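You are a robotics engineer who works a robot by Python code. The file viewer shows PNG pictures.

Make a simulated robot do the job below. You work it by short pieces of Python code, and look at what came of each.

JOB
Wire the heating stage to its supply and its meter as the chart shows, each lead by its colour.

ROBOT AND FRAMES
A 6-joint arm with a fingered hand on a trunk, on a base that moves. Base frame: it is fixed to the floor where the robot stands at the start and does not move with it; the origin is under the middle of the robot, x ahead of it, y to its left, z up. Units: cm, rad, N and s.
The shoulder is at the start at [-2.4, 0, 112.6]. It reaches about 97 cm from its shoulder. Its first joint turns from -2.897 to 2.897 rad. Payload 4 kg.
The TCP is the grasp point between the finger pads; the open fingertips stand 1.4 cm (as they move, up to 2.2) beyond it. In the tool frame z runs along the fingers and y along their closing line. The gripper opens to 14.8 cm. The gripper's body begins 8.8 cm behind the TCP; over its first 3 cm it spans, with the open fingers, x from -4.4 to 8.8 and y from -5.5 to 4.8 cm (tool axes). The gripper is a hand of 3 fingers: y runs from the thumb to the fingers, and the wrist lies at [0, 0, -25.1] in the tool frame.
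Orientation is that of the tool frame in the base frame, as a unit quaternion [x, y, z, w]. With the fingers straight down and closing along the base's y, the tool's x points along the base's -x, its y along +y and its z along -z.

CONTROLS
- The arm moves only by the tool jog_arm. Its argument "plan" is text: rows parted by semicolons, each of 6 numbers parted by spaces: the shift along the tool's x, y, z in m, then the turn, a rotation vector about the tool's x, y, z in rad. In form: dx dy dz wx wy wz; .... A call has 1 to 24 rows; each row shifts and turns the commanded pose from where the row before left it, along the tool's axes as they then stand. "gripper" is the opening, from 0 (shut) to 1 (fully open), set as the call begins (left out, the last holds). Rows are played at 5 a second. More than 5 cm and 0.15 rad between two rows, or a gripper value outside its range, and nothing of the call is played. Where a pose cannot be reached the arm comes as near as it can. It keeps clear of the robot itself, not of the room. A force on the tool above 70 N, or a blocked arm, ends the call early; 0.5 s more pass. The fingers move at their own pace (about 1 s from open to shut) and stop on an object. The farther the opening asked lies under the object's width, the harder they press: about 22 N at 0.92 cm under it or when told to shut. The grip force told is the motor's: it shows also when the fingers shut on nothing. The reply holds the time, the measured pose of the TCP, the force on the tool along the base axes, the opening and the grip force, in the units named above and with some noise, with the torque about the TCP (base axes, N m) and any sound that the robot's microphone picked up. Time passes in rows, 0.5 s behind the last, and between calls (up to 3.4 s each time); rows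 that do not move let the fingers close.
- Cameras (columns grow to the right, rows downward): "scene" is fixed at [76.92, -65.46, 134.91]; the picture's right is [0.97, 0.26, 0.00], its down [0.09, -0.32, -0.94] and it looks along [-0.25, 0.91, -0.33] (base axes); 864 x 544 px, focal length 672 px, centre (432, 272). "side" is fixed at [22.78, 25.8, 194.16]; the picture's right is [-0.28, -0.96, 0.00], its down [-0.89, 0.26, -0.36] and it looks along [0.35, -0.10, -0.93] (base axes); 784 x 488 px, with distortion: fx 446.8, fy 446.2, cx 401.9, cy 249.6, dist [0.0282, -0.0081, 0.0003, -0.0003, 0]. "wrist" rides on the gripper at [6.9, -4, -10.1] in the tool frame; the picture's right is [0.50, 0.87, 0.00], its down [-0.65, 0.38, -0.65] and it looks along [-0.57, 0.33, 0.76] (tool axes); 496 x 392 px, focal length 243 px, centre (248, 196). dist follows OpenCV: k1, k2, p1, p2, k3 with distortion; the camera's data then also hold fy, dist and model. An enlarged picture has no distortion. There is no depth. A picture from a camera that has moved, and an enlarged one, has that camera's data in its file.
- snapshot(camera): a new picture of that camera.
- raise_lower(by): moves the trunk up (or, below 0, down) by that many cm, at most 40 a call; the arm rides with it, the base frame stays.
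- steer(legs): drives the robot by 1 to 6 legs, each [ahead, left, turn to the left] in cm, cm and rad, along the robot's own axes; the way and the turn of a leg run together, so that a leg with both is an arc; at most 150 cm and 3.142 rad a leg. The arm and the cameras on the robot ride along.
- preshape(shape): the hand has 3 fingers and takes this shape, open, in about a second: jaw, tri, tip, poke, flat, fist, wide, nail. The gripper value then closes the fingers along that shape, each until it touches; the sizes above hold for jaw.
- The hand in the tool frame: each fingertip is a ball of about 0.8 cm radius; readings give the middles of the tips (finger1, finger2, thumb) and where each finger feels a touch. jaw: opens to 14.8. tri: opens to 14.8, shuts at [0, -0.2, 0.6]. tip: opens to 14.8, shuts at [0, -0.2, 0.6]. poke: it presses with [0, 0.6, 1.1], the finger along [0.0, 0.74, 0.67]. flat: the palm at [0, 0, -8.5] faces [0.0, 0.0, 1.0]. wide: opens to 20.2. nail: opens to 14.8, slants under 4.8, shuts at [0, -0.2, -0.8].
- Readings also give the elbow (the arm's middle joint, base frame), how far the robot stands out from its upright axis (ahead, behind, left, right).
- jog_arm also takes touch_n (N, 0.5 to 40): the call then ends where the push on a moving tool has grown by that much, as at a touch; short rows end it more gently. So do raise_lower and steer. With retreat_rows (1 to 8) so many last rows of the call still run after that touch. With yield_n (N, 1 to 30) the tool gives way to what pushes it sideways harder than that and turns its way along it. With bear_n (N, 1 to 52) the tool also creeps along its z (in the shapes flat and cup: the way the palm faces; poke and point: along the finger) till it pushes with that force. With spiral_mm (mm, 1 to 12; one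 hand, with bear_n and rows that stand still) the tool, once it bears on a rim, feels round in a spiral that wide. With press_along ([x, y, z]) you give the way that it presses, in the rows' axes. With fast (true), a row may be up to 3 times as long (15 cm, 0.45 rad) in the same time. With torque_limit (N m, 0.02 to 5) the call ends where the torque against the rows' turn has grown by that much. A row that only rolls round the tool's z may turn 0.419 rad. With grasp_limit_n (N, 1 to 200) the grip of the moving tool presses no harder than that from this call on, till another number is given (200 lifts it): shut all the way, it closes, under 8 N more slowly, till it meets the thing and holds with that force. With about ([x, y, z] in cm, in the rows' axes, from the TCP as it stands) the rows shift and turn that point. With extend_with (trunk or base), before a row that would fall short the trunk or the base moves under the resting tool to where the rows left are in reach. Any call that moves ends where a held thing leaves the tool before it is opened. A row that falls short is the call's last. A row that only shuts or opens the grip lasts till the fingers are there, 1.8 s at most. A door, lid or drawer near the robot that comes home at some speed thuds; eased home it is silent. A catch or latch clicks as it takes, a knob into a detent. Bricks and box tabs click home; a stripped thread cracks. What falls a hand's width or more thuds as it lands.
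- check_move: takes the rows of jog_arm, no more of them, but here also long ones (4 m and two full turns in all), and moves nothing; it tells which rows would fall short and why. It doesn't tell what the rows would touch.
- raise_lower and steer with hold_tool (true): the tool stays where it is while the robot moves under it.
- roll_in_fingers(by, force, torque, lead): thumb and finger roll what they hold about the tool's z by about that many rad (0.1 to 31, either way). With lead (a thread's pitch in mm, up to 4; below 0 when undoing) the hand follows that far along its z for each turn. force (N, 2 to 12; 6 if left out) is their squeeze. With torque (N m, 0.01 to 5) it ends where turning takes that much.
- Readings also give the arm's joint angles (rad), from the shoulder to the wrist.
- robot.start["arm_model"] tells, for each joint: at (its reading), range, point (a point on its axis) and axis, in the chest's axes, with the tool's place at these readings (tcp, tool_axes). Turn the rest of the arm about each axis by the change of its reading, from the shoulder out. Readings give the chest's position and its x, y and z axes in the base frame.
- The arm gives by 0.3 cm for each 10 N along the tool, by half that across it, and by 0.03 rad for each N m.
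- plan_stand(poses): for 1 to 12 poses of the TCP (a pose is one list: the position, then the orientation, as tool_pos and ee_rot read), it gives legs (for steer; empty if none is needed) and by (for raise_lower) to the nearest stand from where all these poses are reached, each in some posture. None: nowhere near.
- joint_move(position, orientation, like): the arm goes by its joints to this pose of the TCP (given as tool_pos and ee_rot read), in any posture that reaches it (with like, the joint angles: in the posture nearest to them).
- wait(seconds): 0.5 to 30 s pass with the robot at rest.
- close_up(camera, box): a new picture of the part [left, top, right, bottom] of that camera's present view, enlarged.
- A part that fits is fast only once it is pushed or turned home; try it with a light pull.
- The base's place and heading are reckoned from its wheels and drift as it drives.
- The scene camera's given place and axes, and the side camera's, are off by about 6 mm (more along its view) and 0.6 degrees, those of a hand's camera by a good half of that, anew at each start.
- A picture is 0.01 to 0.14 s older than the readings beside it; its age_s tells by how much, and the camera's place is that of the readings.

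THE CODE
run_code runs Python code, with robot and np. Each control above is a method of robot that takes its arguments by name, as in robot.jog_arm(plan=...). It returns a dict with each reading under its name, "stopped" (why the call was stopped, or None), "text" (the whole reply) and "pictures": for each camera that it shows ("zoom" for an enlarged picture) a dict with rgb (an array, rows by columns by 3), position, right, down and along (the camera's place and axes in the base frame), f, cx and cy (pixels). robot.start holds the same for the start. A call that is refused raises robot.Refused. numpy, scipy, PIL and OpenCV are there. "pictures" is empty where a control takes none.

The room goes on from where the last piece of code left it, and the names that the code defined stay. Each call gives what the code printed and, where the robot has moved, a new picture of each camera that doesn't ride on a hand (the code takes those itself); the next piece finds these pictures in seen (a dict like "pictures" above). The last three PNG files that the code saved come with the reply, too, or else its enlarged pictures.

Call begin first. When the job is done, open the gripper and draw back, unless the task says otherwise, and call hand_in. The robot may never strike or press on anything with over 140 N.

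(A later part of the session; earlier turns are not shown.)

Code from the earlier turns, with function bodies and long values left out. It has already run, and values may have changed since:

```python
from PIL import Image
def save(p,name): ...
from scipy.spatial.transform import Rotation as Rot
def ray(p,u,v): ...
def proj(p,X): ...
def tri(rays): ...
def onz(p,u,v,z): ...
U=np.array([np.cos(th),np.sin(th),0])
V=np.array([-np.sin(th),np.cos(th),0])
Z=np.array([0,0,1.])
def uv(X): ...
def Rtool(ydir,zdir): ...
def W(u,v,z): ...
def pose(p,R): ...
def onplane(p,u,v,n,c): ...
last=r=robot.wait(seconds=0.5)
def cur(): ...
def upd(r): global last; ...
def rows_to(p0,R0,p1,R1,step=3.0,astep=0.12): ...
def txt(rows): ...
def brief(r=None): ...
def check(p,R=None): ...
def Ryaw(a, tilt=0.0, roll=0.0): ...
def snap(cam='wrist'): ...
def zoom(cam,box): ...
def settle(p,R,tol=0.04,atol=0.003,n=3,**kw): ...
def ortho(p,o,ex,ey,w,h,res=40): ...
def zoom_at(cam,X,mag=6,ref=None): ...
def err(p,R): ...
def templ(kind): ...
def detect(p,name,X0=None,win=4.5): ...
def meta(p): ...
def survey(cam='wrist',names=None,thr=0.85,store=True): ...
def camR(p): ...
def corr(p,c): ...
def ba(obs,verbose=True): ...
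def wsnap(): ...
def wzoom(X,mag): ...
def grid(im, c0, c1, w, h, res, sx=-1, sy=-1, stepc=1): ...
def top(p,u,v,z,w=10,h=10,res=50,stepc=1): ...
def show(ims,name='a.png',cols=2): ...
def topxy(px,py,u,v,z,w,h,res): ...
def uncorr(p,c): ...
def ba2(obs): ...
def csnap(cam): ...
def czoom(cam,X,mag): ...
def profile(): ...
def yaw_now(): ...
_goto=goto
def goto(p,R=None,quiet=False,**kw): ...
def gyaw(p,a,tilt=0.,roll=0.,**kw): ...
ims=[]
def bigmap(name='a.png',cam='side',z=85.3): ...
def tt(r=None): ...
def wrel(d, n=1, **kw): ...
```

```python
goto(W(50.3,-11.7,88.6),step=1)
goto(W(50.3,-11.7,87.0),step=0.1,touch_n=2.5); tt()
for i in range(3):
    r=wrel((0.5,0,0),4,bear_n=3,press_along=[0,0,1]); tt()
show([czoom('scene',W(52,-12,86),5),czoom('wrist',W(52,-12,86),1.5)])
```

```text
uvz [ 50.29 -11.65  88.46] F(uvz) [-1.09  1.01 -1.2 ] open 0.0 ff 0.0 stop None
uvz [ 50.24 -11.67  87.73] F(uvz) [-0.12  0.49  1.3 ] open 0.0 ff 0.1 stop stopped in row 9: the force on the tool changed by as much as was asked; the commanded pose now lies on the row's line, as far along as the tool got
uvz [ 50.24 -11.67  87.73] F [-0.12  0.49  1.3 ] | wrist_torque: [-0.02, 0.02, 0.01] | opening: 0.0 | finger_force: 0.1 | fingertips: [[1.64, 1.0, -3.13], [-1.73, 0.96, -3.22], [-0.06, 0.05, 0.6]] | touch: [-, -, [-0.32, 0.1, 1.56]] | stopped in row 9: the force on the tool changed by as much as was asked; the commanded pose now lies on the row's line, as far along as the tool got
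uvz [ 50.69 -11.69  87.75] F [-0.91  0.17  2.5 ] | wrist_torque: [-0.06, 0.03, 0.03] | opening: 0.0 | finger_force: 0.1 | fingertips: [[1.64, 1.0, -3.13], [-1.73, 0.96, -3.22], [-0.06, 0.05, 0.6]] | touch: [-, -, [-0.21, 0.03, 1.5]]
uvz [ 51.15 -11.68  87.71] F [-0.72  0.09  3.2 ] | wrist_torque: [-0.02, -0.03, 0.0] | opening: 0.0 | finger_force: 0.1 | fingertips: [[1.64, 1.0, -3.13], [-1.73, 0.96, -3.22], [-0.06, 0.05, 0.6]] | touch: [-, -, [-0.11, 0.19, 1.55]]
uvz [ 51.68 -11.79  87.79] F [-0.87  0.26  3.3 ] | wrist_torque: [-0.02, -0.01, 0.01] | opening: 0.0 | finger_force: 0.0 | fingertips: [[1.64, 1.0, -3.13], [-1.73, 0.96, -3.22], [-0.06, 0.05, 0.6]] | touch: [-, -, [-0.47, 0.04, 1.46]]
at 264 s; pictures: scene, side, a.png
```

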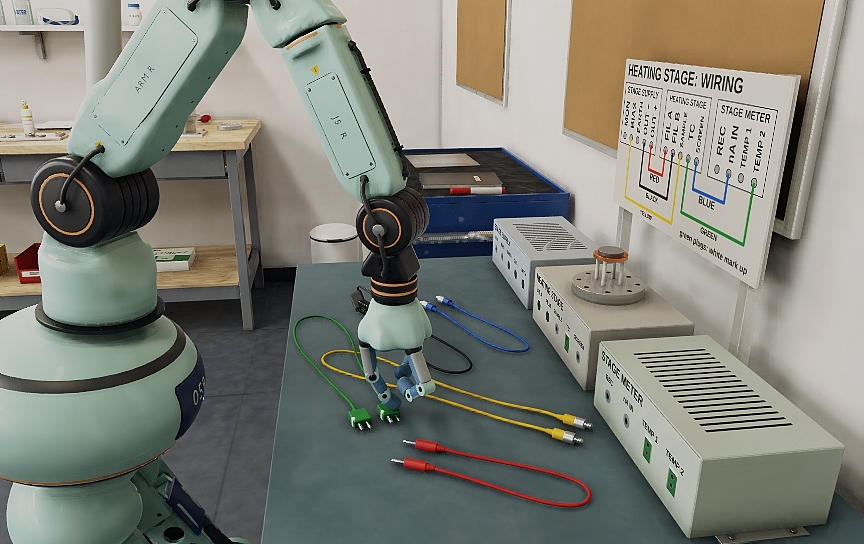

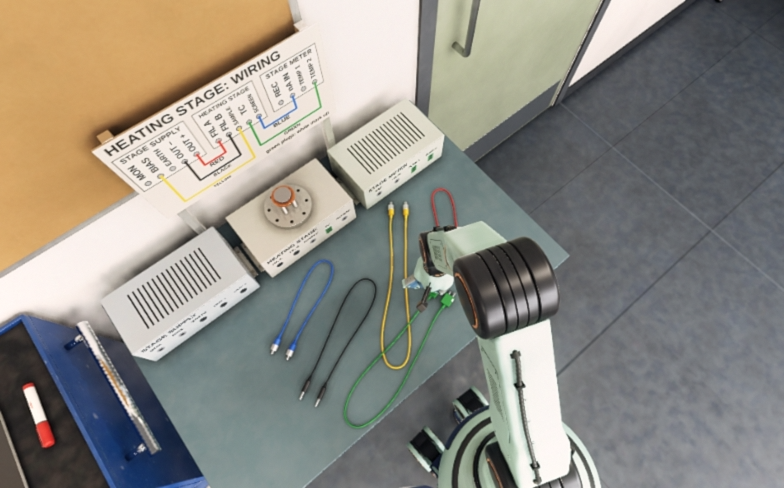

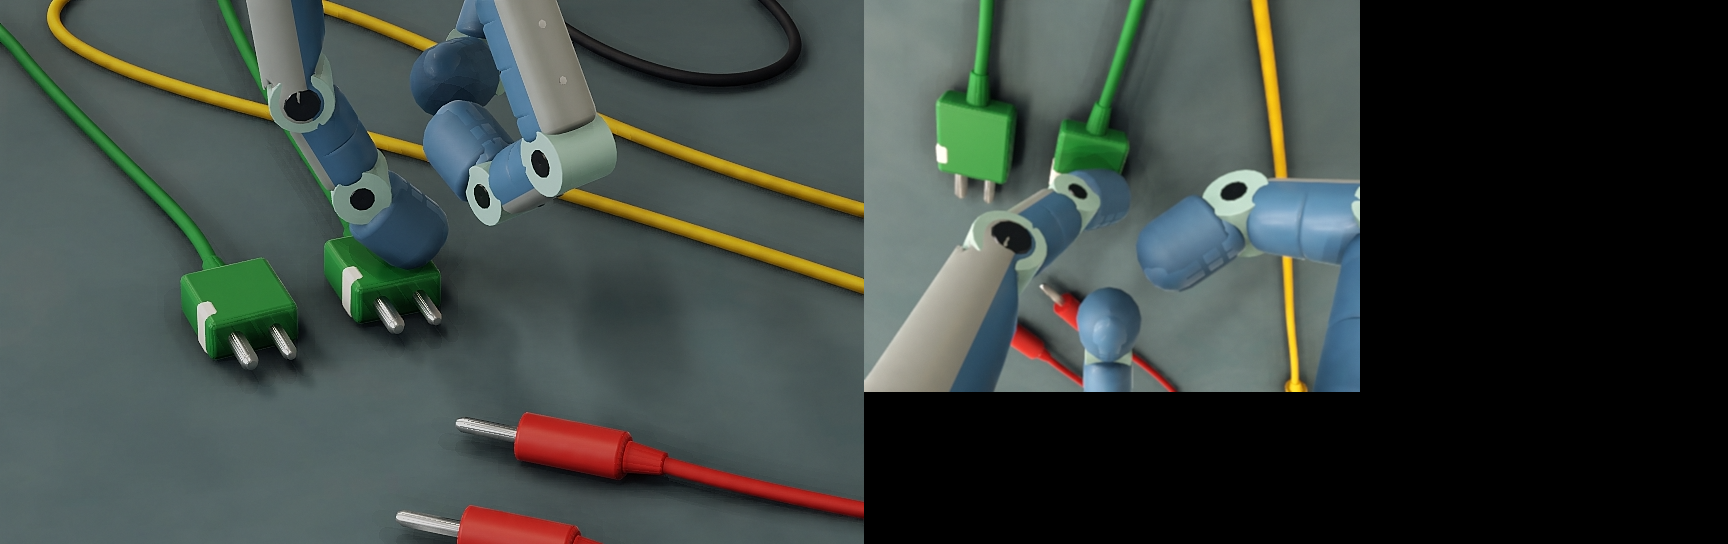

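```python
wrel((0,0,3),3)
gyaw(W(48.75,-12.1,89.5),-1.3)
goto(W(48.75,-12.1,88.2),step=0.5)
goto(W(48.75,-12.1,86.75),step=0.1,touch_n=3); tt()
show([czoom('scene',W(50,-12,86),5),czoom('wrist',W(50,-12,86),1.5)])
```

```text
uvz [ 48.76 -12.1   89.45] F(uvz) [ 0.1  -0.26 -0.4 ] open 0.0 ff 0.0 stop None
uvz [ 48.66 -12.05  88.21] F(uvz) [-0.25  0.43 -0.4 ] open 0.0 ff 0.1 stop None
uvz [ 48.85 -12.13  86.79] F(uvz) [-0.14  0.93  0.2 ] open 0.0 ff 0.2 stop None
uvz [ 48.85 -12.13  86.79] F [-0.14  0.93  0.2 ] | wrist_torque: [0.02, 0.02, 0.02] | opening: 0.0 | finger_force: 0.2 | fingertips: [[1.64, 1.0, -3.13], [-1.73, 0.96, -3.22], [-0.06, 0.05, 0.6]]
at 272 s; pictures: scene, side, a.png
```

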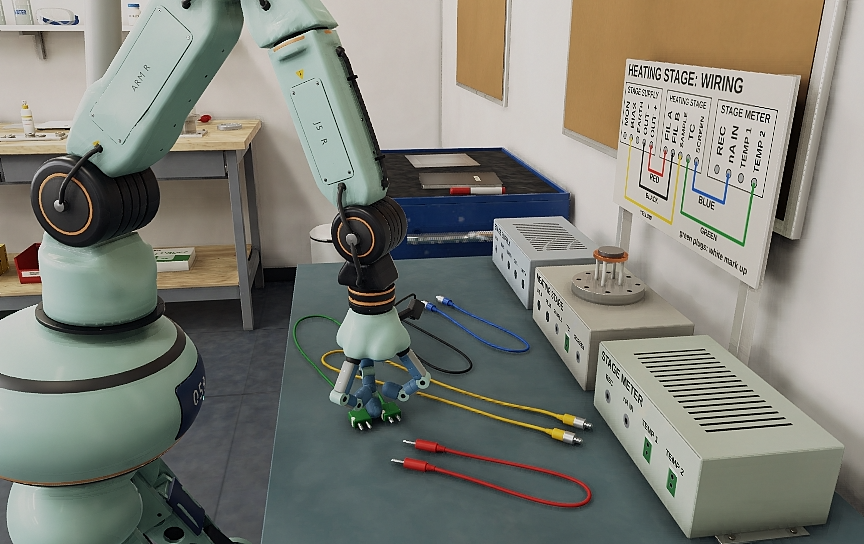

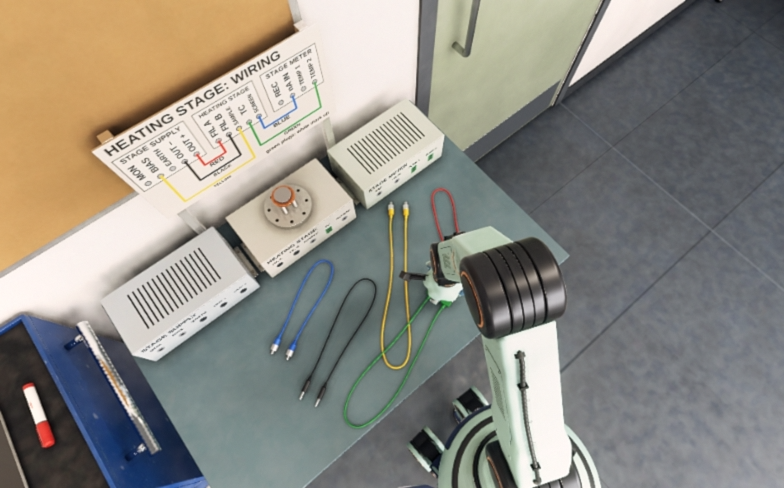

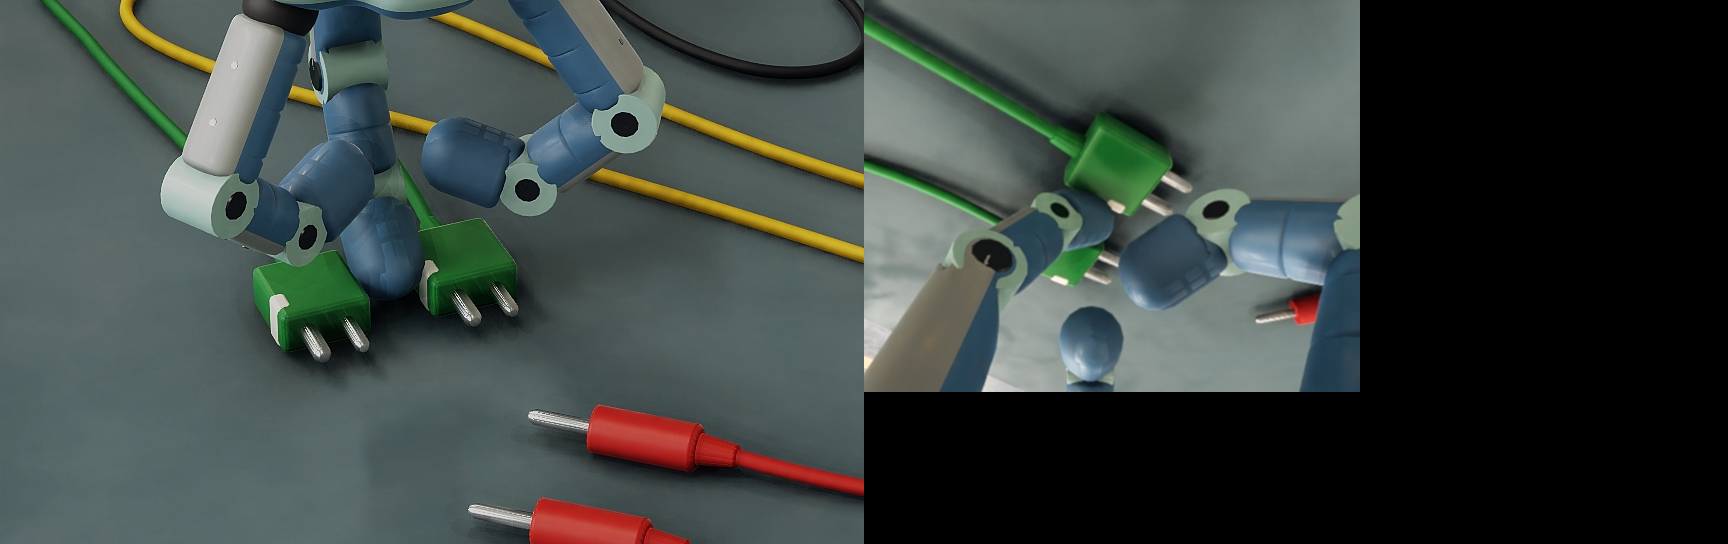

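```python
wrel((0.3,0.5,0),2)
wrel((4.8,0.4,0),12); tt()
wrel((-0.5,0,0),2); wrel((0,0,5),3)
def look(u,v,z=86.2,w=12,res=40,mag=5):
    return [czoom('scene',W(u,v,z),mag),top(czoom('wrist',W(u,v,z),1.5),u,v,z,w,w,res)]
show(look(51,-12,w=14,res=38))
```

```text
uvz [ 54.08 -11.31  86.68] F [-0.8   0.67  0.1 ] | wrist_torque: [-0.01, -0.01, 0.02] | opening: 0.0 | finger_force: 0.0 | fingertips: [[1.64, 1.0, -3.13], [-1.73, 0.96, -3.22], [-0.06, 0.05, 0.6]]
at 277 s; pictures: scene, side, a.png
```

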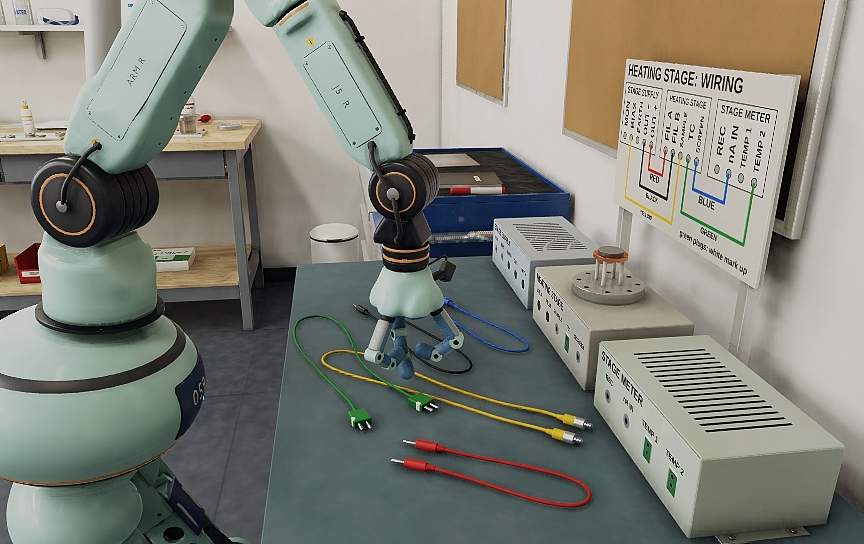

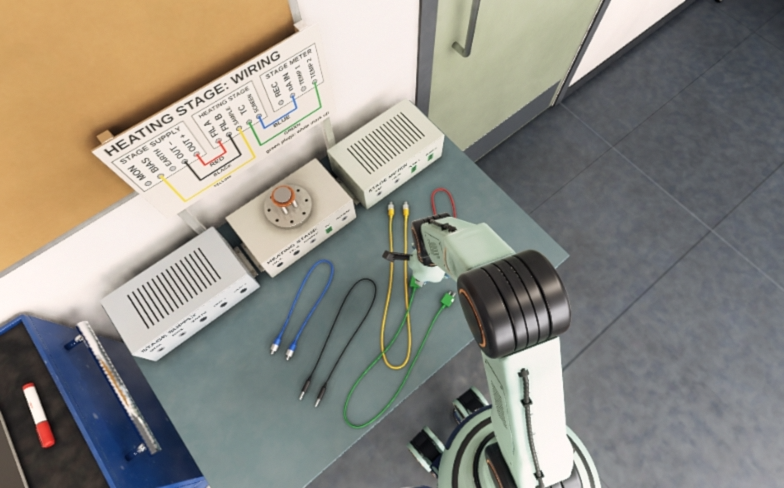

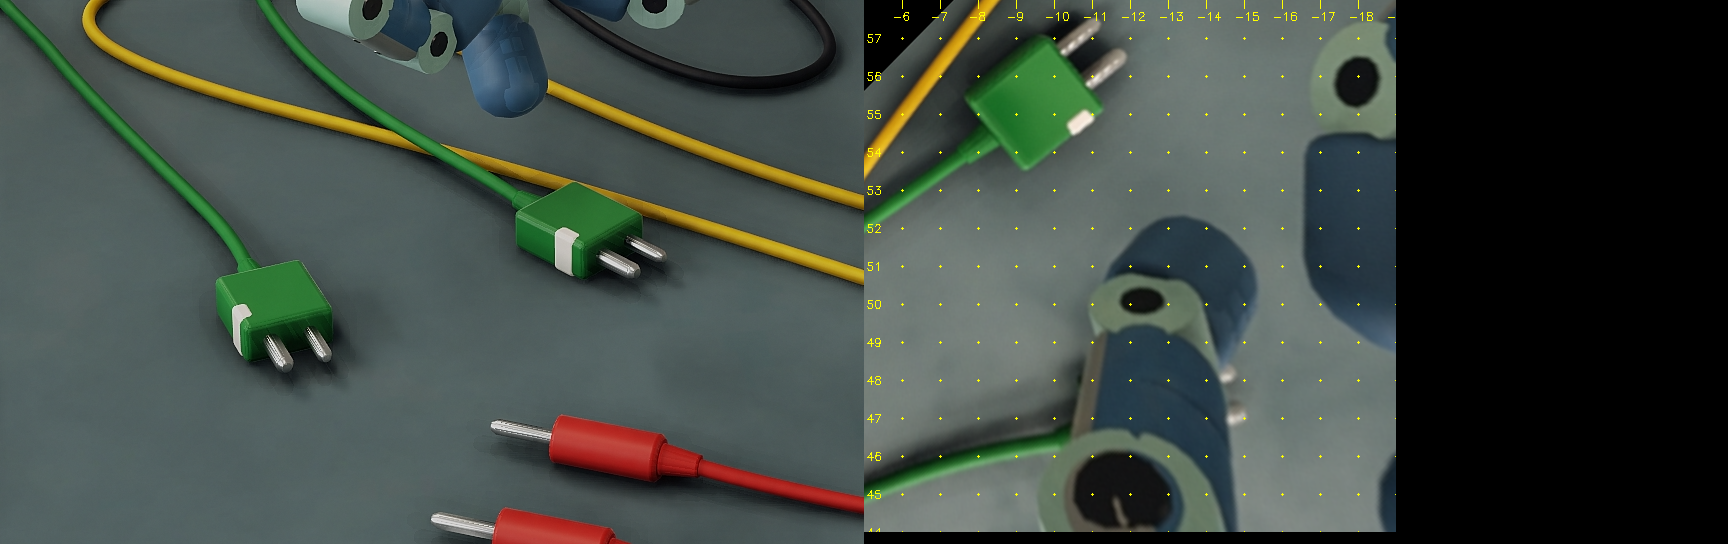

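```python
upd(robot.preshape(shape='jaw'))
aB=0.25; R=Ryaw(aB,0.2); dB=np.cos(aB)*U+np.sin(aB)*V
upd(robot.jog_arm(plan='0 0 0 0 0 0',gripper=0.7)); print(last['fingertips'])
tb=np.array(last['fingertips'][2]); tb[0]=0
face=W(45.45,-12.9,86.15)
def tipto(X,R,t,**kw): return goto(X-R@t,R,**kw)
gyaw(face-dB*2+Z*5-R@tb,aB,0.2)
tipto(face-dB*2,R,tb,step=0.5,touch_n=4)
tipto(face-dB*0.6,R,tb,step=0.15); tt()
ims=[czoom('scene',W(46.5,-12.5,86.5),6)]
for i in range(3):
    wrel(tuple(uv(dB*0.3+Z*0.45)),4); ims.append(czoom('scene',W(46.5,-12.5,86.5),6))
show([np.asarray(i['rgb'])[60:480,150:750] for i in ims])
```

```text
[[5.1, 2.98, 0.7], [-5.23, 2.85, 0.6], [0.0, -5.92, 0.61]]
uvz [ 48.92 -12.17  93.06] F(uvz) [-0.24  0.21  0.5 ] open 10.15 ff 0.1 stop None
uvz [ 49.17 -11.92  88.05] F(uvz) [-0.8   0.67 -0.2 ] open 10.15 ff 0.0 stop None
uvz [ 50.26 -11.7   87.68] F(uvz) [ 0.51 -0.33 -0.1 ] open 10.15 ff 0.0 stop None
uvz [ 50.26 -11.7   87.68] F [ 0.51 -0.33 -0.1 ] | wrist_torque: [0.04, 0.01, -0.01] | opening: 10.15 | finger_force: 0.0 | fingertips: [[5.25, 2.96, 0.61], [-5.08, 2.97, 0.65], [0.06, -6.06, 0.53]]
at 291 s; pictures: scene, side, a.png
```

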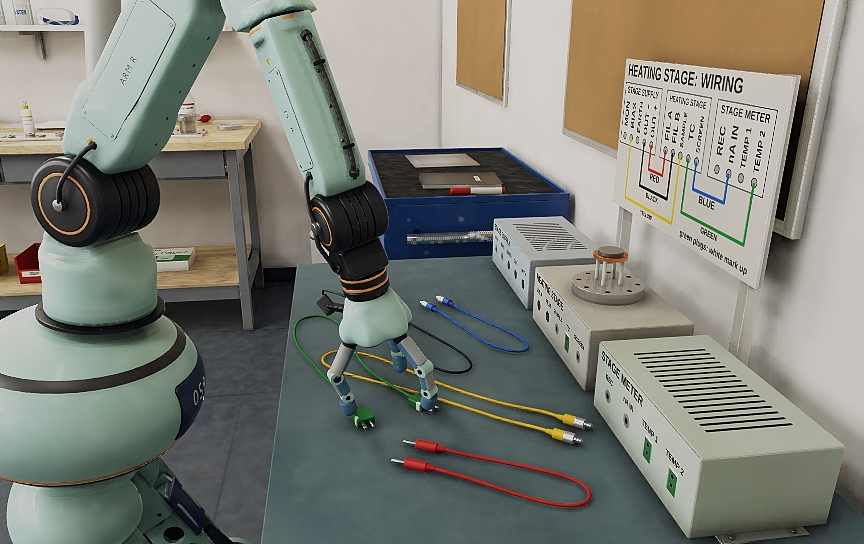

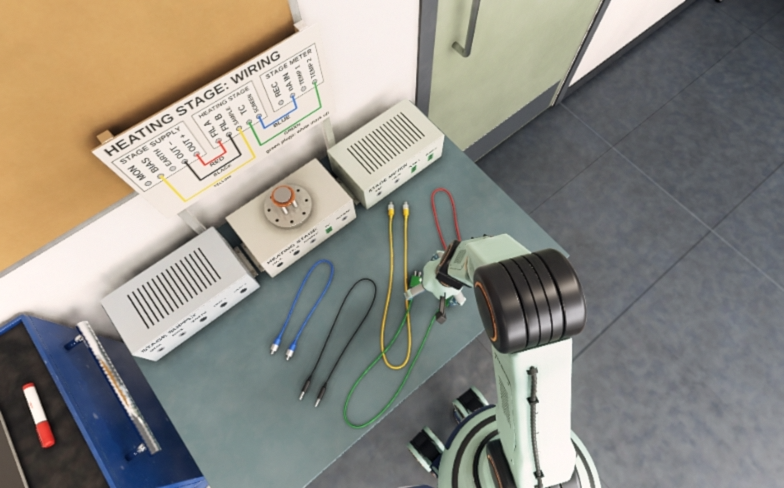

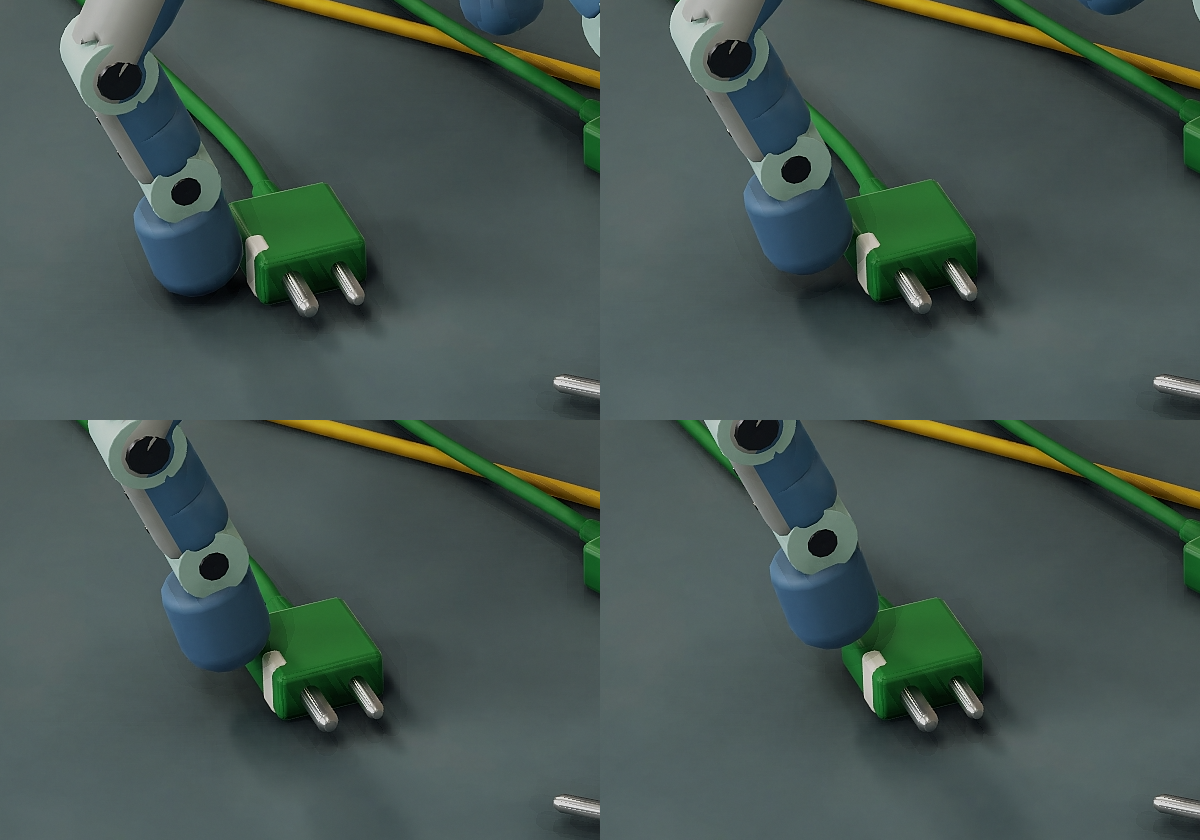

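```python
c=W(47.45,-12.7,86.25)
tipto(c+Z*1.6,R,tb,step=0.5)
tipto(c+Z*0.6,R,tb,step=0.1,touch_n=3); tt()
ims=[czoom('scene',W(46.5,-12.5,86.5),6)]
pa=list(cur()[1].T@(-Z))
for i in range(3):
    r=wrel(tuple(uv(-dB*0.3)),4,bear_n=6,press_along=pa); tt(); ims.append(czoom('scene',W(46.5,-12.5,86.5),6))
show([np.asarray(i['rgb'])[60:480,150:750] for i in ims])
wrel((0,0,3),3)
```

```text
uvz [ 53.03 -11.44  89.53] F(uvz) [0.  0.  0.3] open 10.15 ff 0.1 stop None
uvz [ 52.94 -11.15  88.79] F(uvz) [-0.41  0.83  3.  ] open 10.33 ff 0.1 stop stopped in row 10: the force on the tool changed by as much as was asked; the commanded pose now lies on the row's line, as far along as the tool got
uvz [ 52.94 -11.15  88.79] F [-0.41  0.83  3.  ] | wrist_torque: [-0.06, 0.13, 0.01] | opening: 10.33 | finger_force: 0.1 | fingertips: [[5.25, 2.96, 0.61], [-5.08, 2.97, 0.65], [0.04, -6.02, 0.53]] | touch: [-, -, [-0.1, -6.54, 1.29]] | stopped in row 10: the force on the tool changed by as much as was asked; the commanded pose now lies on the row's line, as far along as the tool got
uvz [ 52.66 -11.19  88.63] F [1.83 0.19 6.1 ] | wrist_torque: [-0.22, 0.26, -0.03] | opening: 10.39 | finger_force: 0.1 | fingertips: [[5.25, 2.96, 0.61], [-5.08, 2.97, 0.65], [-0.06, -5.78, 0.62]] | touch: [-, -, [0.04, -6.31, 1.4]]
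uvz [ 52.27 -11.37  88.86] F [1.64 0.27 7.  ] | wrist_torque: [-0.22, 0.32, 0.0] | opening: 10.48 | finger_force: 0.0 | fingertips: [[5.25, 2.96, 0.61], [-5.08, 2.97, 0.65], [-0.05, -5.98, 0.7]] | touch: [-, -, [0.02, -6.44, 1.33]]
uvz [ 52.08 -11.38  88.75] F [ 1.08 -0.03  4.3 ] | wrist_torque: [-0.14, 0.21, 0.01] | opening: 10.42 | finger_force: 0.1 | fingertips: [[5.25, 2.96, 0.61], [-5.08, 2.97, 0.65], [-0.05, -6.08, 0.51]] | touch: [-, -, [-0.16, -6.59, 1.3]]
at 299 s; pictures: scene, side, a.png
```

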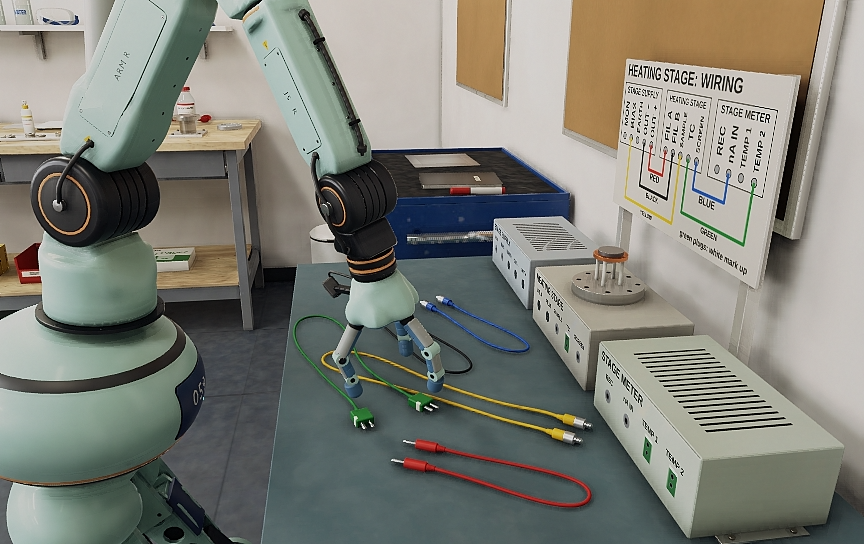

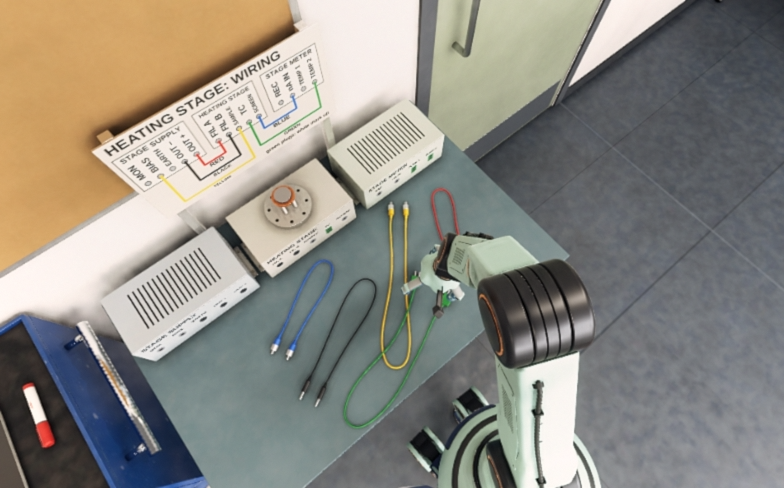

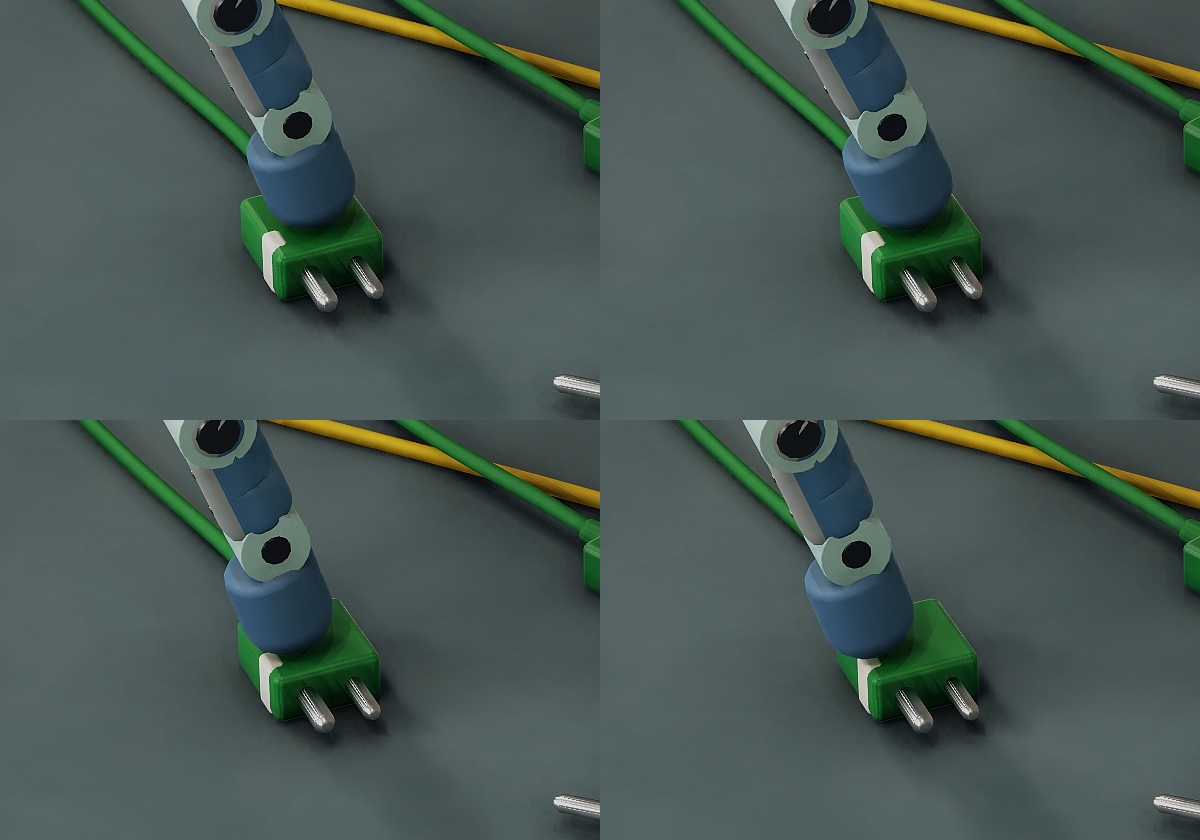

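```python
R=Ryaw(aB,0.13)
gyaw(cur()[0]+Z*1,aB,0.13)
show(look(47,-13,w=8,res=64),'b.png')
face=W(46.2,-13.0,85.9)
tipto(face-dB*1.6+Z*2,R,tb,step=0.5)
tipto(face-dB*1.6+Z*0.4,R,tb,step=0.3)
tipto(face-dB*1.6-Z*0.4,R,tb,step=0.06,touch_n=2.5); tt()
wrel((0,0,0.06))
wrel(tuple(uv(dB*1.1)),8); tt()
ims=[czoom('scene',W(47.5,-12.5,86.5),6)]
for i in range(3):
    wrel(tuple(uv(dB*0.25+Z*0.2)),5); ims.append(czoom('scene',W(47.5,-12.5,86.5),6)); brief()
show([np.asarray(i['rgb'])[60:480,150:750] for i in ims])
```

```text
uvz [ 52.2  -11.08  92.77] F(uvz) [-0.08 -0.18 -0.7 ] open 10.43 ff 0.0 stop None
uvz [ 50.38 -12.24  89.15] F(uvz) [-0.13 -0.05  0.5 ] open 10.43 ff 0.0 stop None
uvz [ 50.06 -12.    87.73] F(uvz) [ 0.79 -0.45  0.1 ] open 10.43 ff 0.1 stop None
uvz [ 50.06 -11.91  87.15] F(uvz) [-0.01  0.22  2.  ] open 10.46 ff 0.1 stop stopped in row 13: the force on the tool changed by as much as was asked; the commanded pose now lies on the row's line, as far along as the tool got
uvz [ 50.06 -11.91  87.15] F [-0.01  0.22  2.  ] | wrist_torque: [-0.09, 0.16, -0.02] | opening: 10.46 | finger_force: 0.1 | fingertips: [[5.25, 2.96, 0.61], [-5.08, 2.97, 0.65], [-0.01, -5.95, 0.58]] | touch: [-, -, [0.06, -6.47, 1.43]] | stopped in row 13: the force on the tool changed by as much as was asked; the commanded pose now lies on the row's line, as far along as the tool got
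uvz [ 51.42 -11.58  87.11] F [-1.72  0.3   2.2 ] | wrist_torque: [-0.05, 0.12, -0.03] | opening: 10.47 | finger_force: 0.1 | fingertips: [[5.25, 2.96, 0.61], [-5.08, 2.97, 0.65], [-0.01, -5.95, 0.58]] | touch: [-, -, [0.05, -6.41, 1.37]]
uvz [ 51.67 -11.51  87.33] F(uvz) [ 0.75  0.22 -0.4 ] open 10.4 ff 0.1 stop None
uvz [ 51.87 -11.44  87.46] F(uvz) [ 0.32  0.73 -0.4 ] open 10.4 ff 0.1 stop None
uvz [ 52.2  -11.48  87.68] F(uvz) [-0.18  0.08  0.9 ] open 10.4 ff 0.1 stop None
at 313 s; pictures: scene, side, b.png, a.png
```

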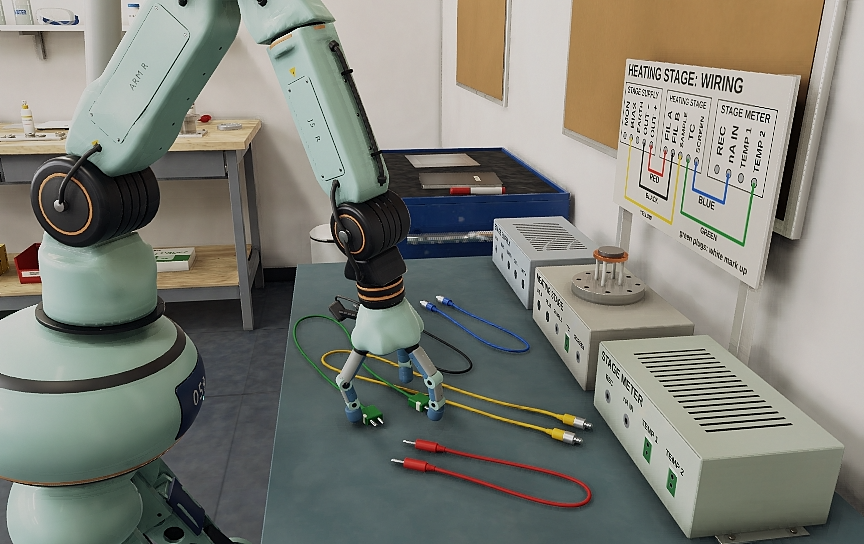

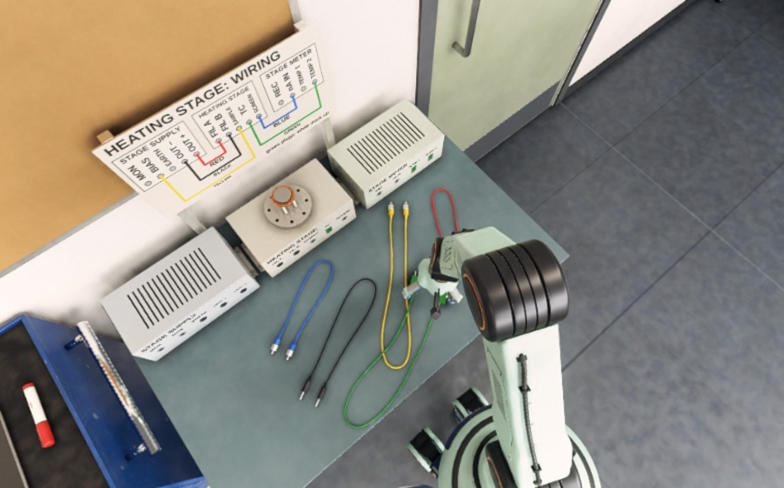

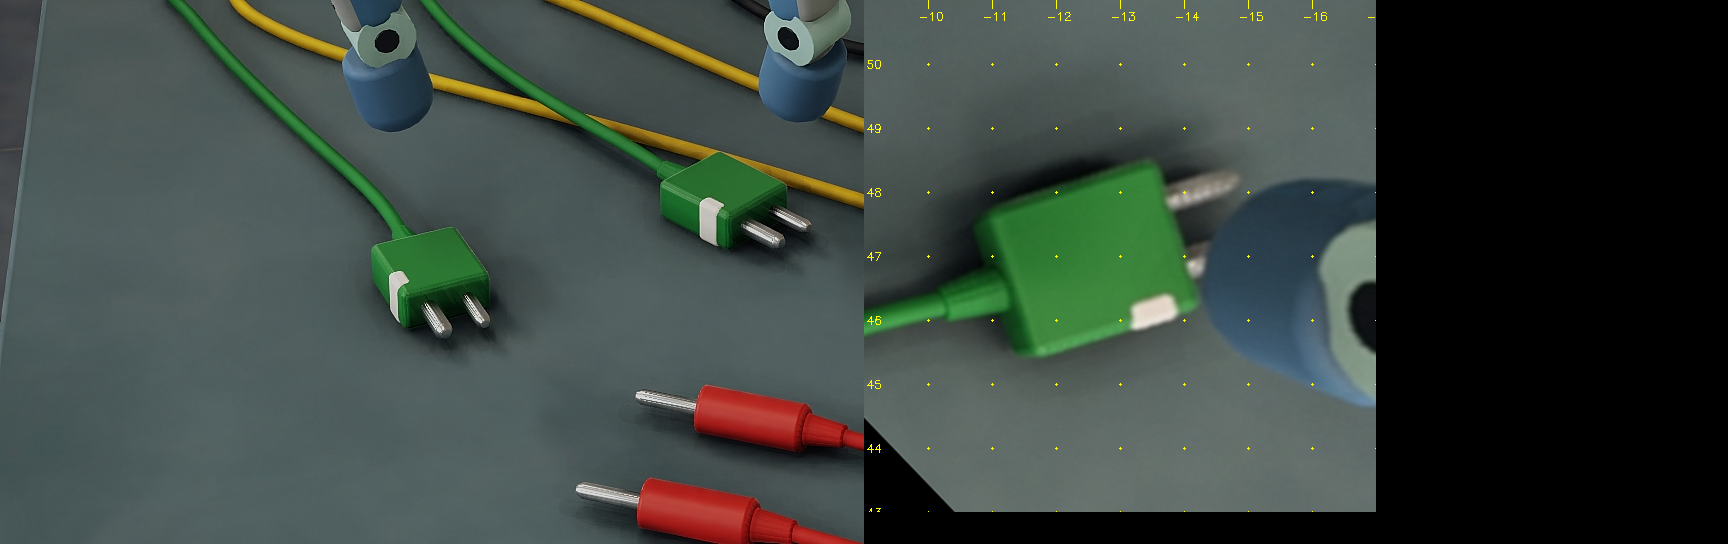

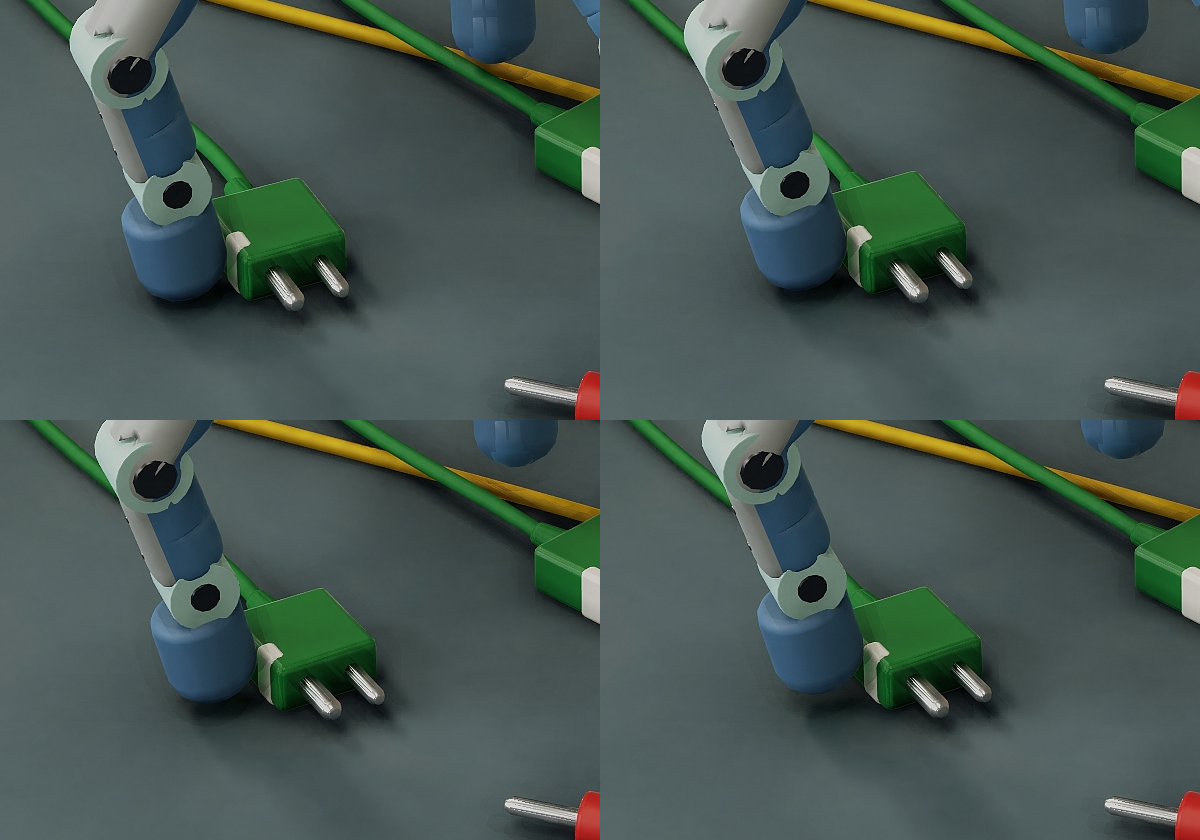

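```python
def wpath(ds,**kw):
    p,R=cur(); return upd(robot.jog_arm(plan=txt([np.r_[R.T@d/100,0,0,0] for d in ds]),**kw))
wrel(tuple(uv(-dB*0.7)),2)
p,R=cur(); goto(np.r_[p[:2],87.25],step=0.2); tt()
arc=[(3.1,0.95),(2.82,1.47),(2.44,1.97),(2.0,2.38),(1.5,2.71),(1.1,2.9)]
ds=[dB*0.35,dB*0.35,dB*0.35]+[dB*(a[0]-b[0]+0.2)+Z*(b[1]-a[1]) for a,b in zip(arc,arc[1:])]
wpath(ds); tt()
show([czoom('scene',W(48.5,-12.5,86.5),6)])
```

```text
uvz [ 51.42 -11.61  87.25] F(uvz) [-0.16 -0.37  0.  ] open 10.4 ff 0.0 stop None
uvz [ 51.42 -11.61  87.25] F [-0.16 -0.37  0.  ] | wrist_torque: [-0.03, 0.01, 0.0] | opening: 10.4 | finger_force: 0.0 | fingertips: [[5.25, 2.96, 0.61], [-5.08, 2.97, 0.65], [-0.01, -5.95, 0.58]]
uvz [ 55.3  -10.55  89.17] F [-0.12 -0.28  0.  ] | wrist_torque: [-0.03, 0.01, -0.01] | opening: 10.4 | finger_force: 0.1 | fingertips: [[5.25, 2.96, 0.61], [-5.08, 2.97, 0.65], [-0.01, -5.95, 0.58]]
at 316 s; pictures: scene, side, a.png
```

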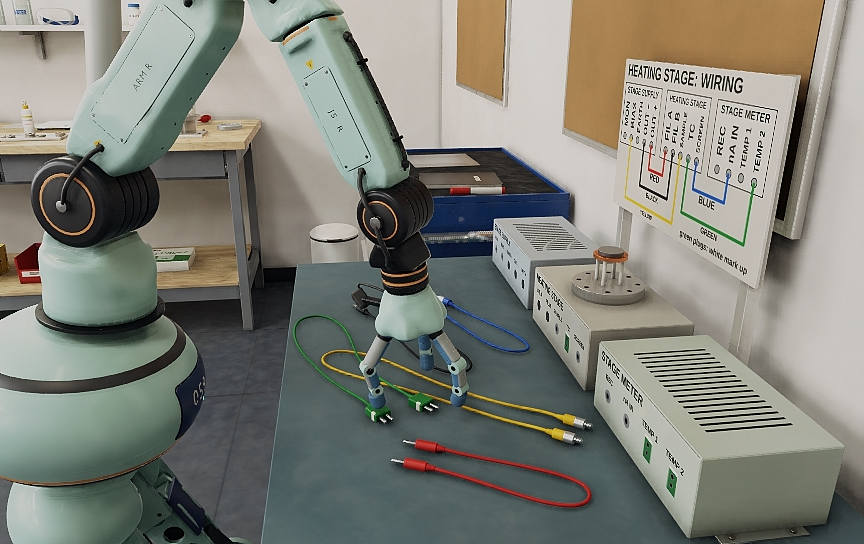

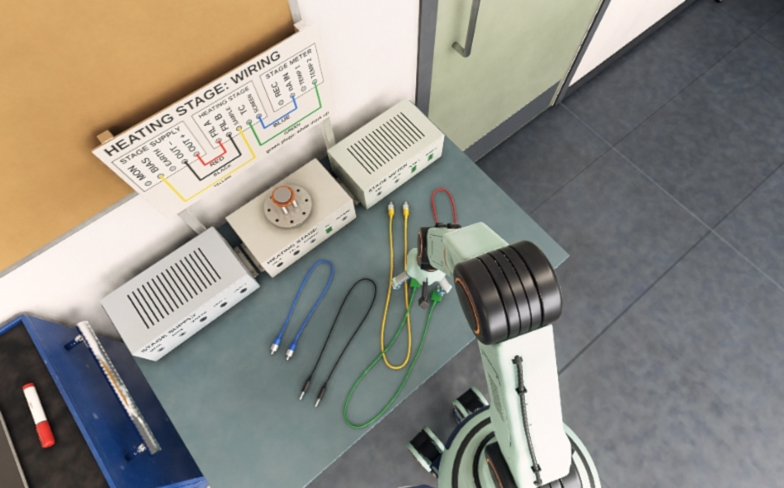

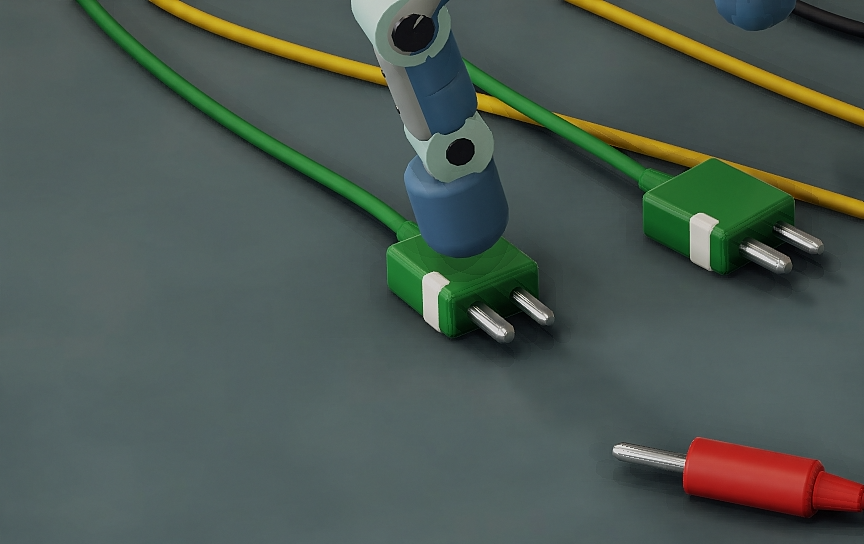

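```python
gyaw(W(49.5,-12,92),-1.1)
upd(robot.jog_arm(plan='0 0 0 0 0 0',gripper=0.8))
p=czoom('wrist',W(49.5,-12,86),2.2)
show([top(p,49.5,-12,86.2,8,8,64),top(czoom('scene',W(49.5,-12,86),6),49.5,-12,86.2,8,8,64)])
```

```text
uvz [ 49.36 -12.15  92.05] F(uvz) [-0.46  0.2  -0.6 ] open 10.4 ff 0.0 stop None
at 320 s; pictures: scene, side, a.png
```

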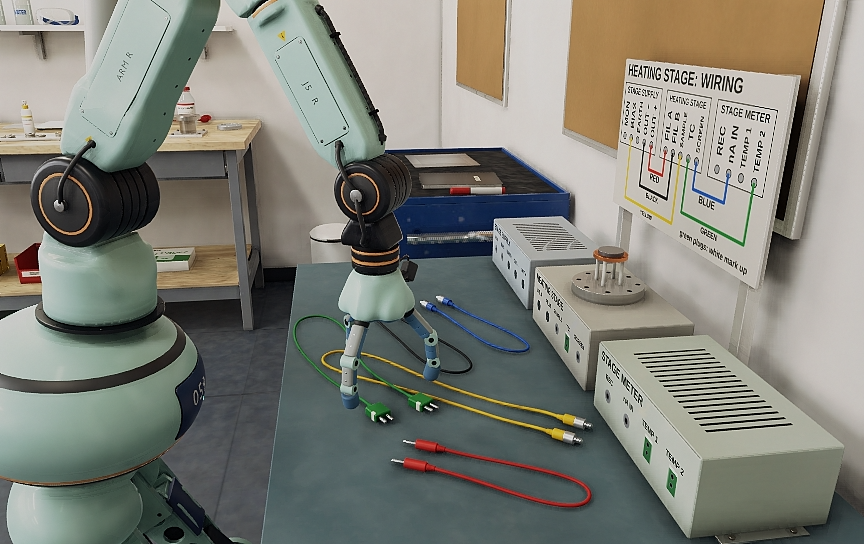

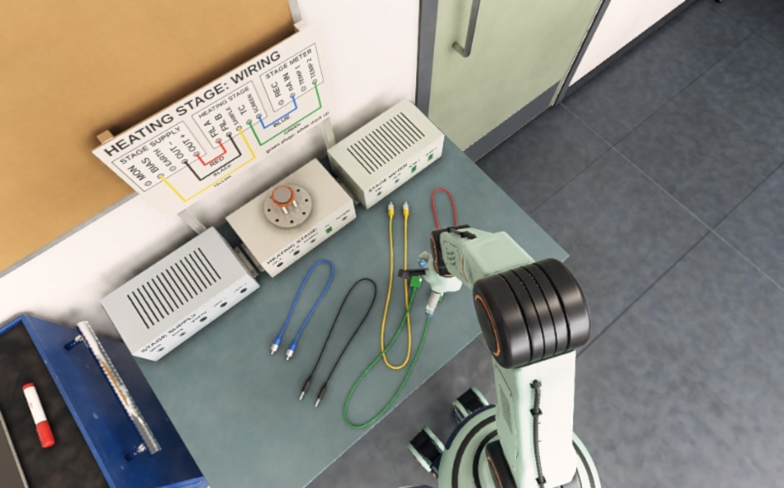

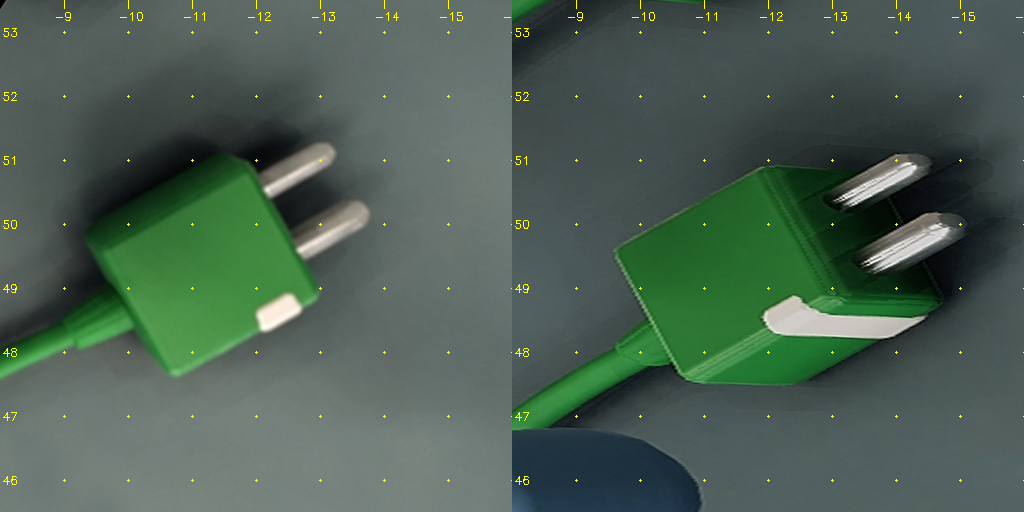

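```python
def dirv(a): return np.cos(a)*U+np.sin(a)*V
def grip(o=None,n=2,**kw):
    return upd(robot.jog_arm(plan=txt([np.zeros(6)]*n),gripper=float(np.clip(o/14.8,0,1)),**kw))
def fine(p,R=None,n=3,tol=0.06):
    R=cur()[1] if R is None else R
    for i in range(n):
        p0,R0=cur(); e=p-p0; rv=Rot.from_matrix(R0.T@R).as_rotvec()
        if np.linalg.norm(e)<tol and np.linalg.norm(rv)<0.012: break
        if np.linalg.norm(rv)<0.012: rv*=0
        upd(robot.jog_arm(plan=txt([np.r_[R0.T@e*0.35/100,rv*0.35]]*2)))
grip(4.2)
a=-1.07; P=W(49.25,-11.3,0)-1.125*dirv(a)
gyaw(P+88.3*Z,a,step=1); fine(P+88.3*Z,Ryaw(a))
goto(P+86.3*Z,step=0.1,touch_n=2.5); tt()
show([czoom('scene',W(49,-11,86.5),6),czoom('wrist',W(49,-11,86),1.6)])
```

```text
uvz [ 48.56 -10.23  88.21] F(uvz) [ 0.14 -0.17 -1.  ] open 4.06 ff 0.1 stop None
uvz [ 48.69 -10.32  86.68] F(uvz) [-1.14 -1.14  1.3 ] open 4.06 ff 0.0 stop stopped in row 17: the force on the tool changed by as much as was asked; the commanded pose now lies on the row's line, as far along as the tool got
uvz [ 48.69 -10.32  86.68] F [-1.14 -1.14  1.3 ] | wrist_torque: [0.02, 0.0, 0.02] | opening: 4.06 | finger_force: 0.0 | fingertips: [[2.55, 1.35, 0.6], [-2.48, 1.41, 0.57], [0.01, -2.93, 0.6]] | stopped in row 17: the force on the tool changed by as much as was asked; the commanded pose now lies on the row's line, as far along as the tool got
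at 330 s; pictures: scene, side, a.png
```

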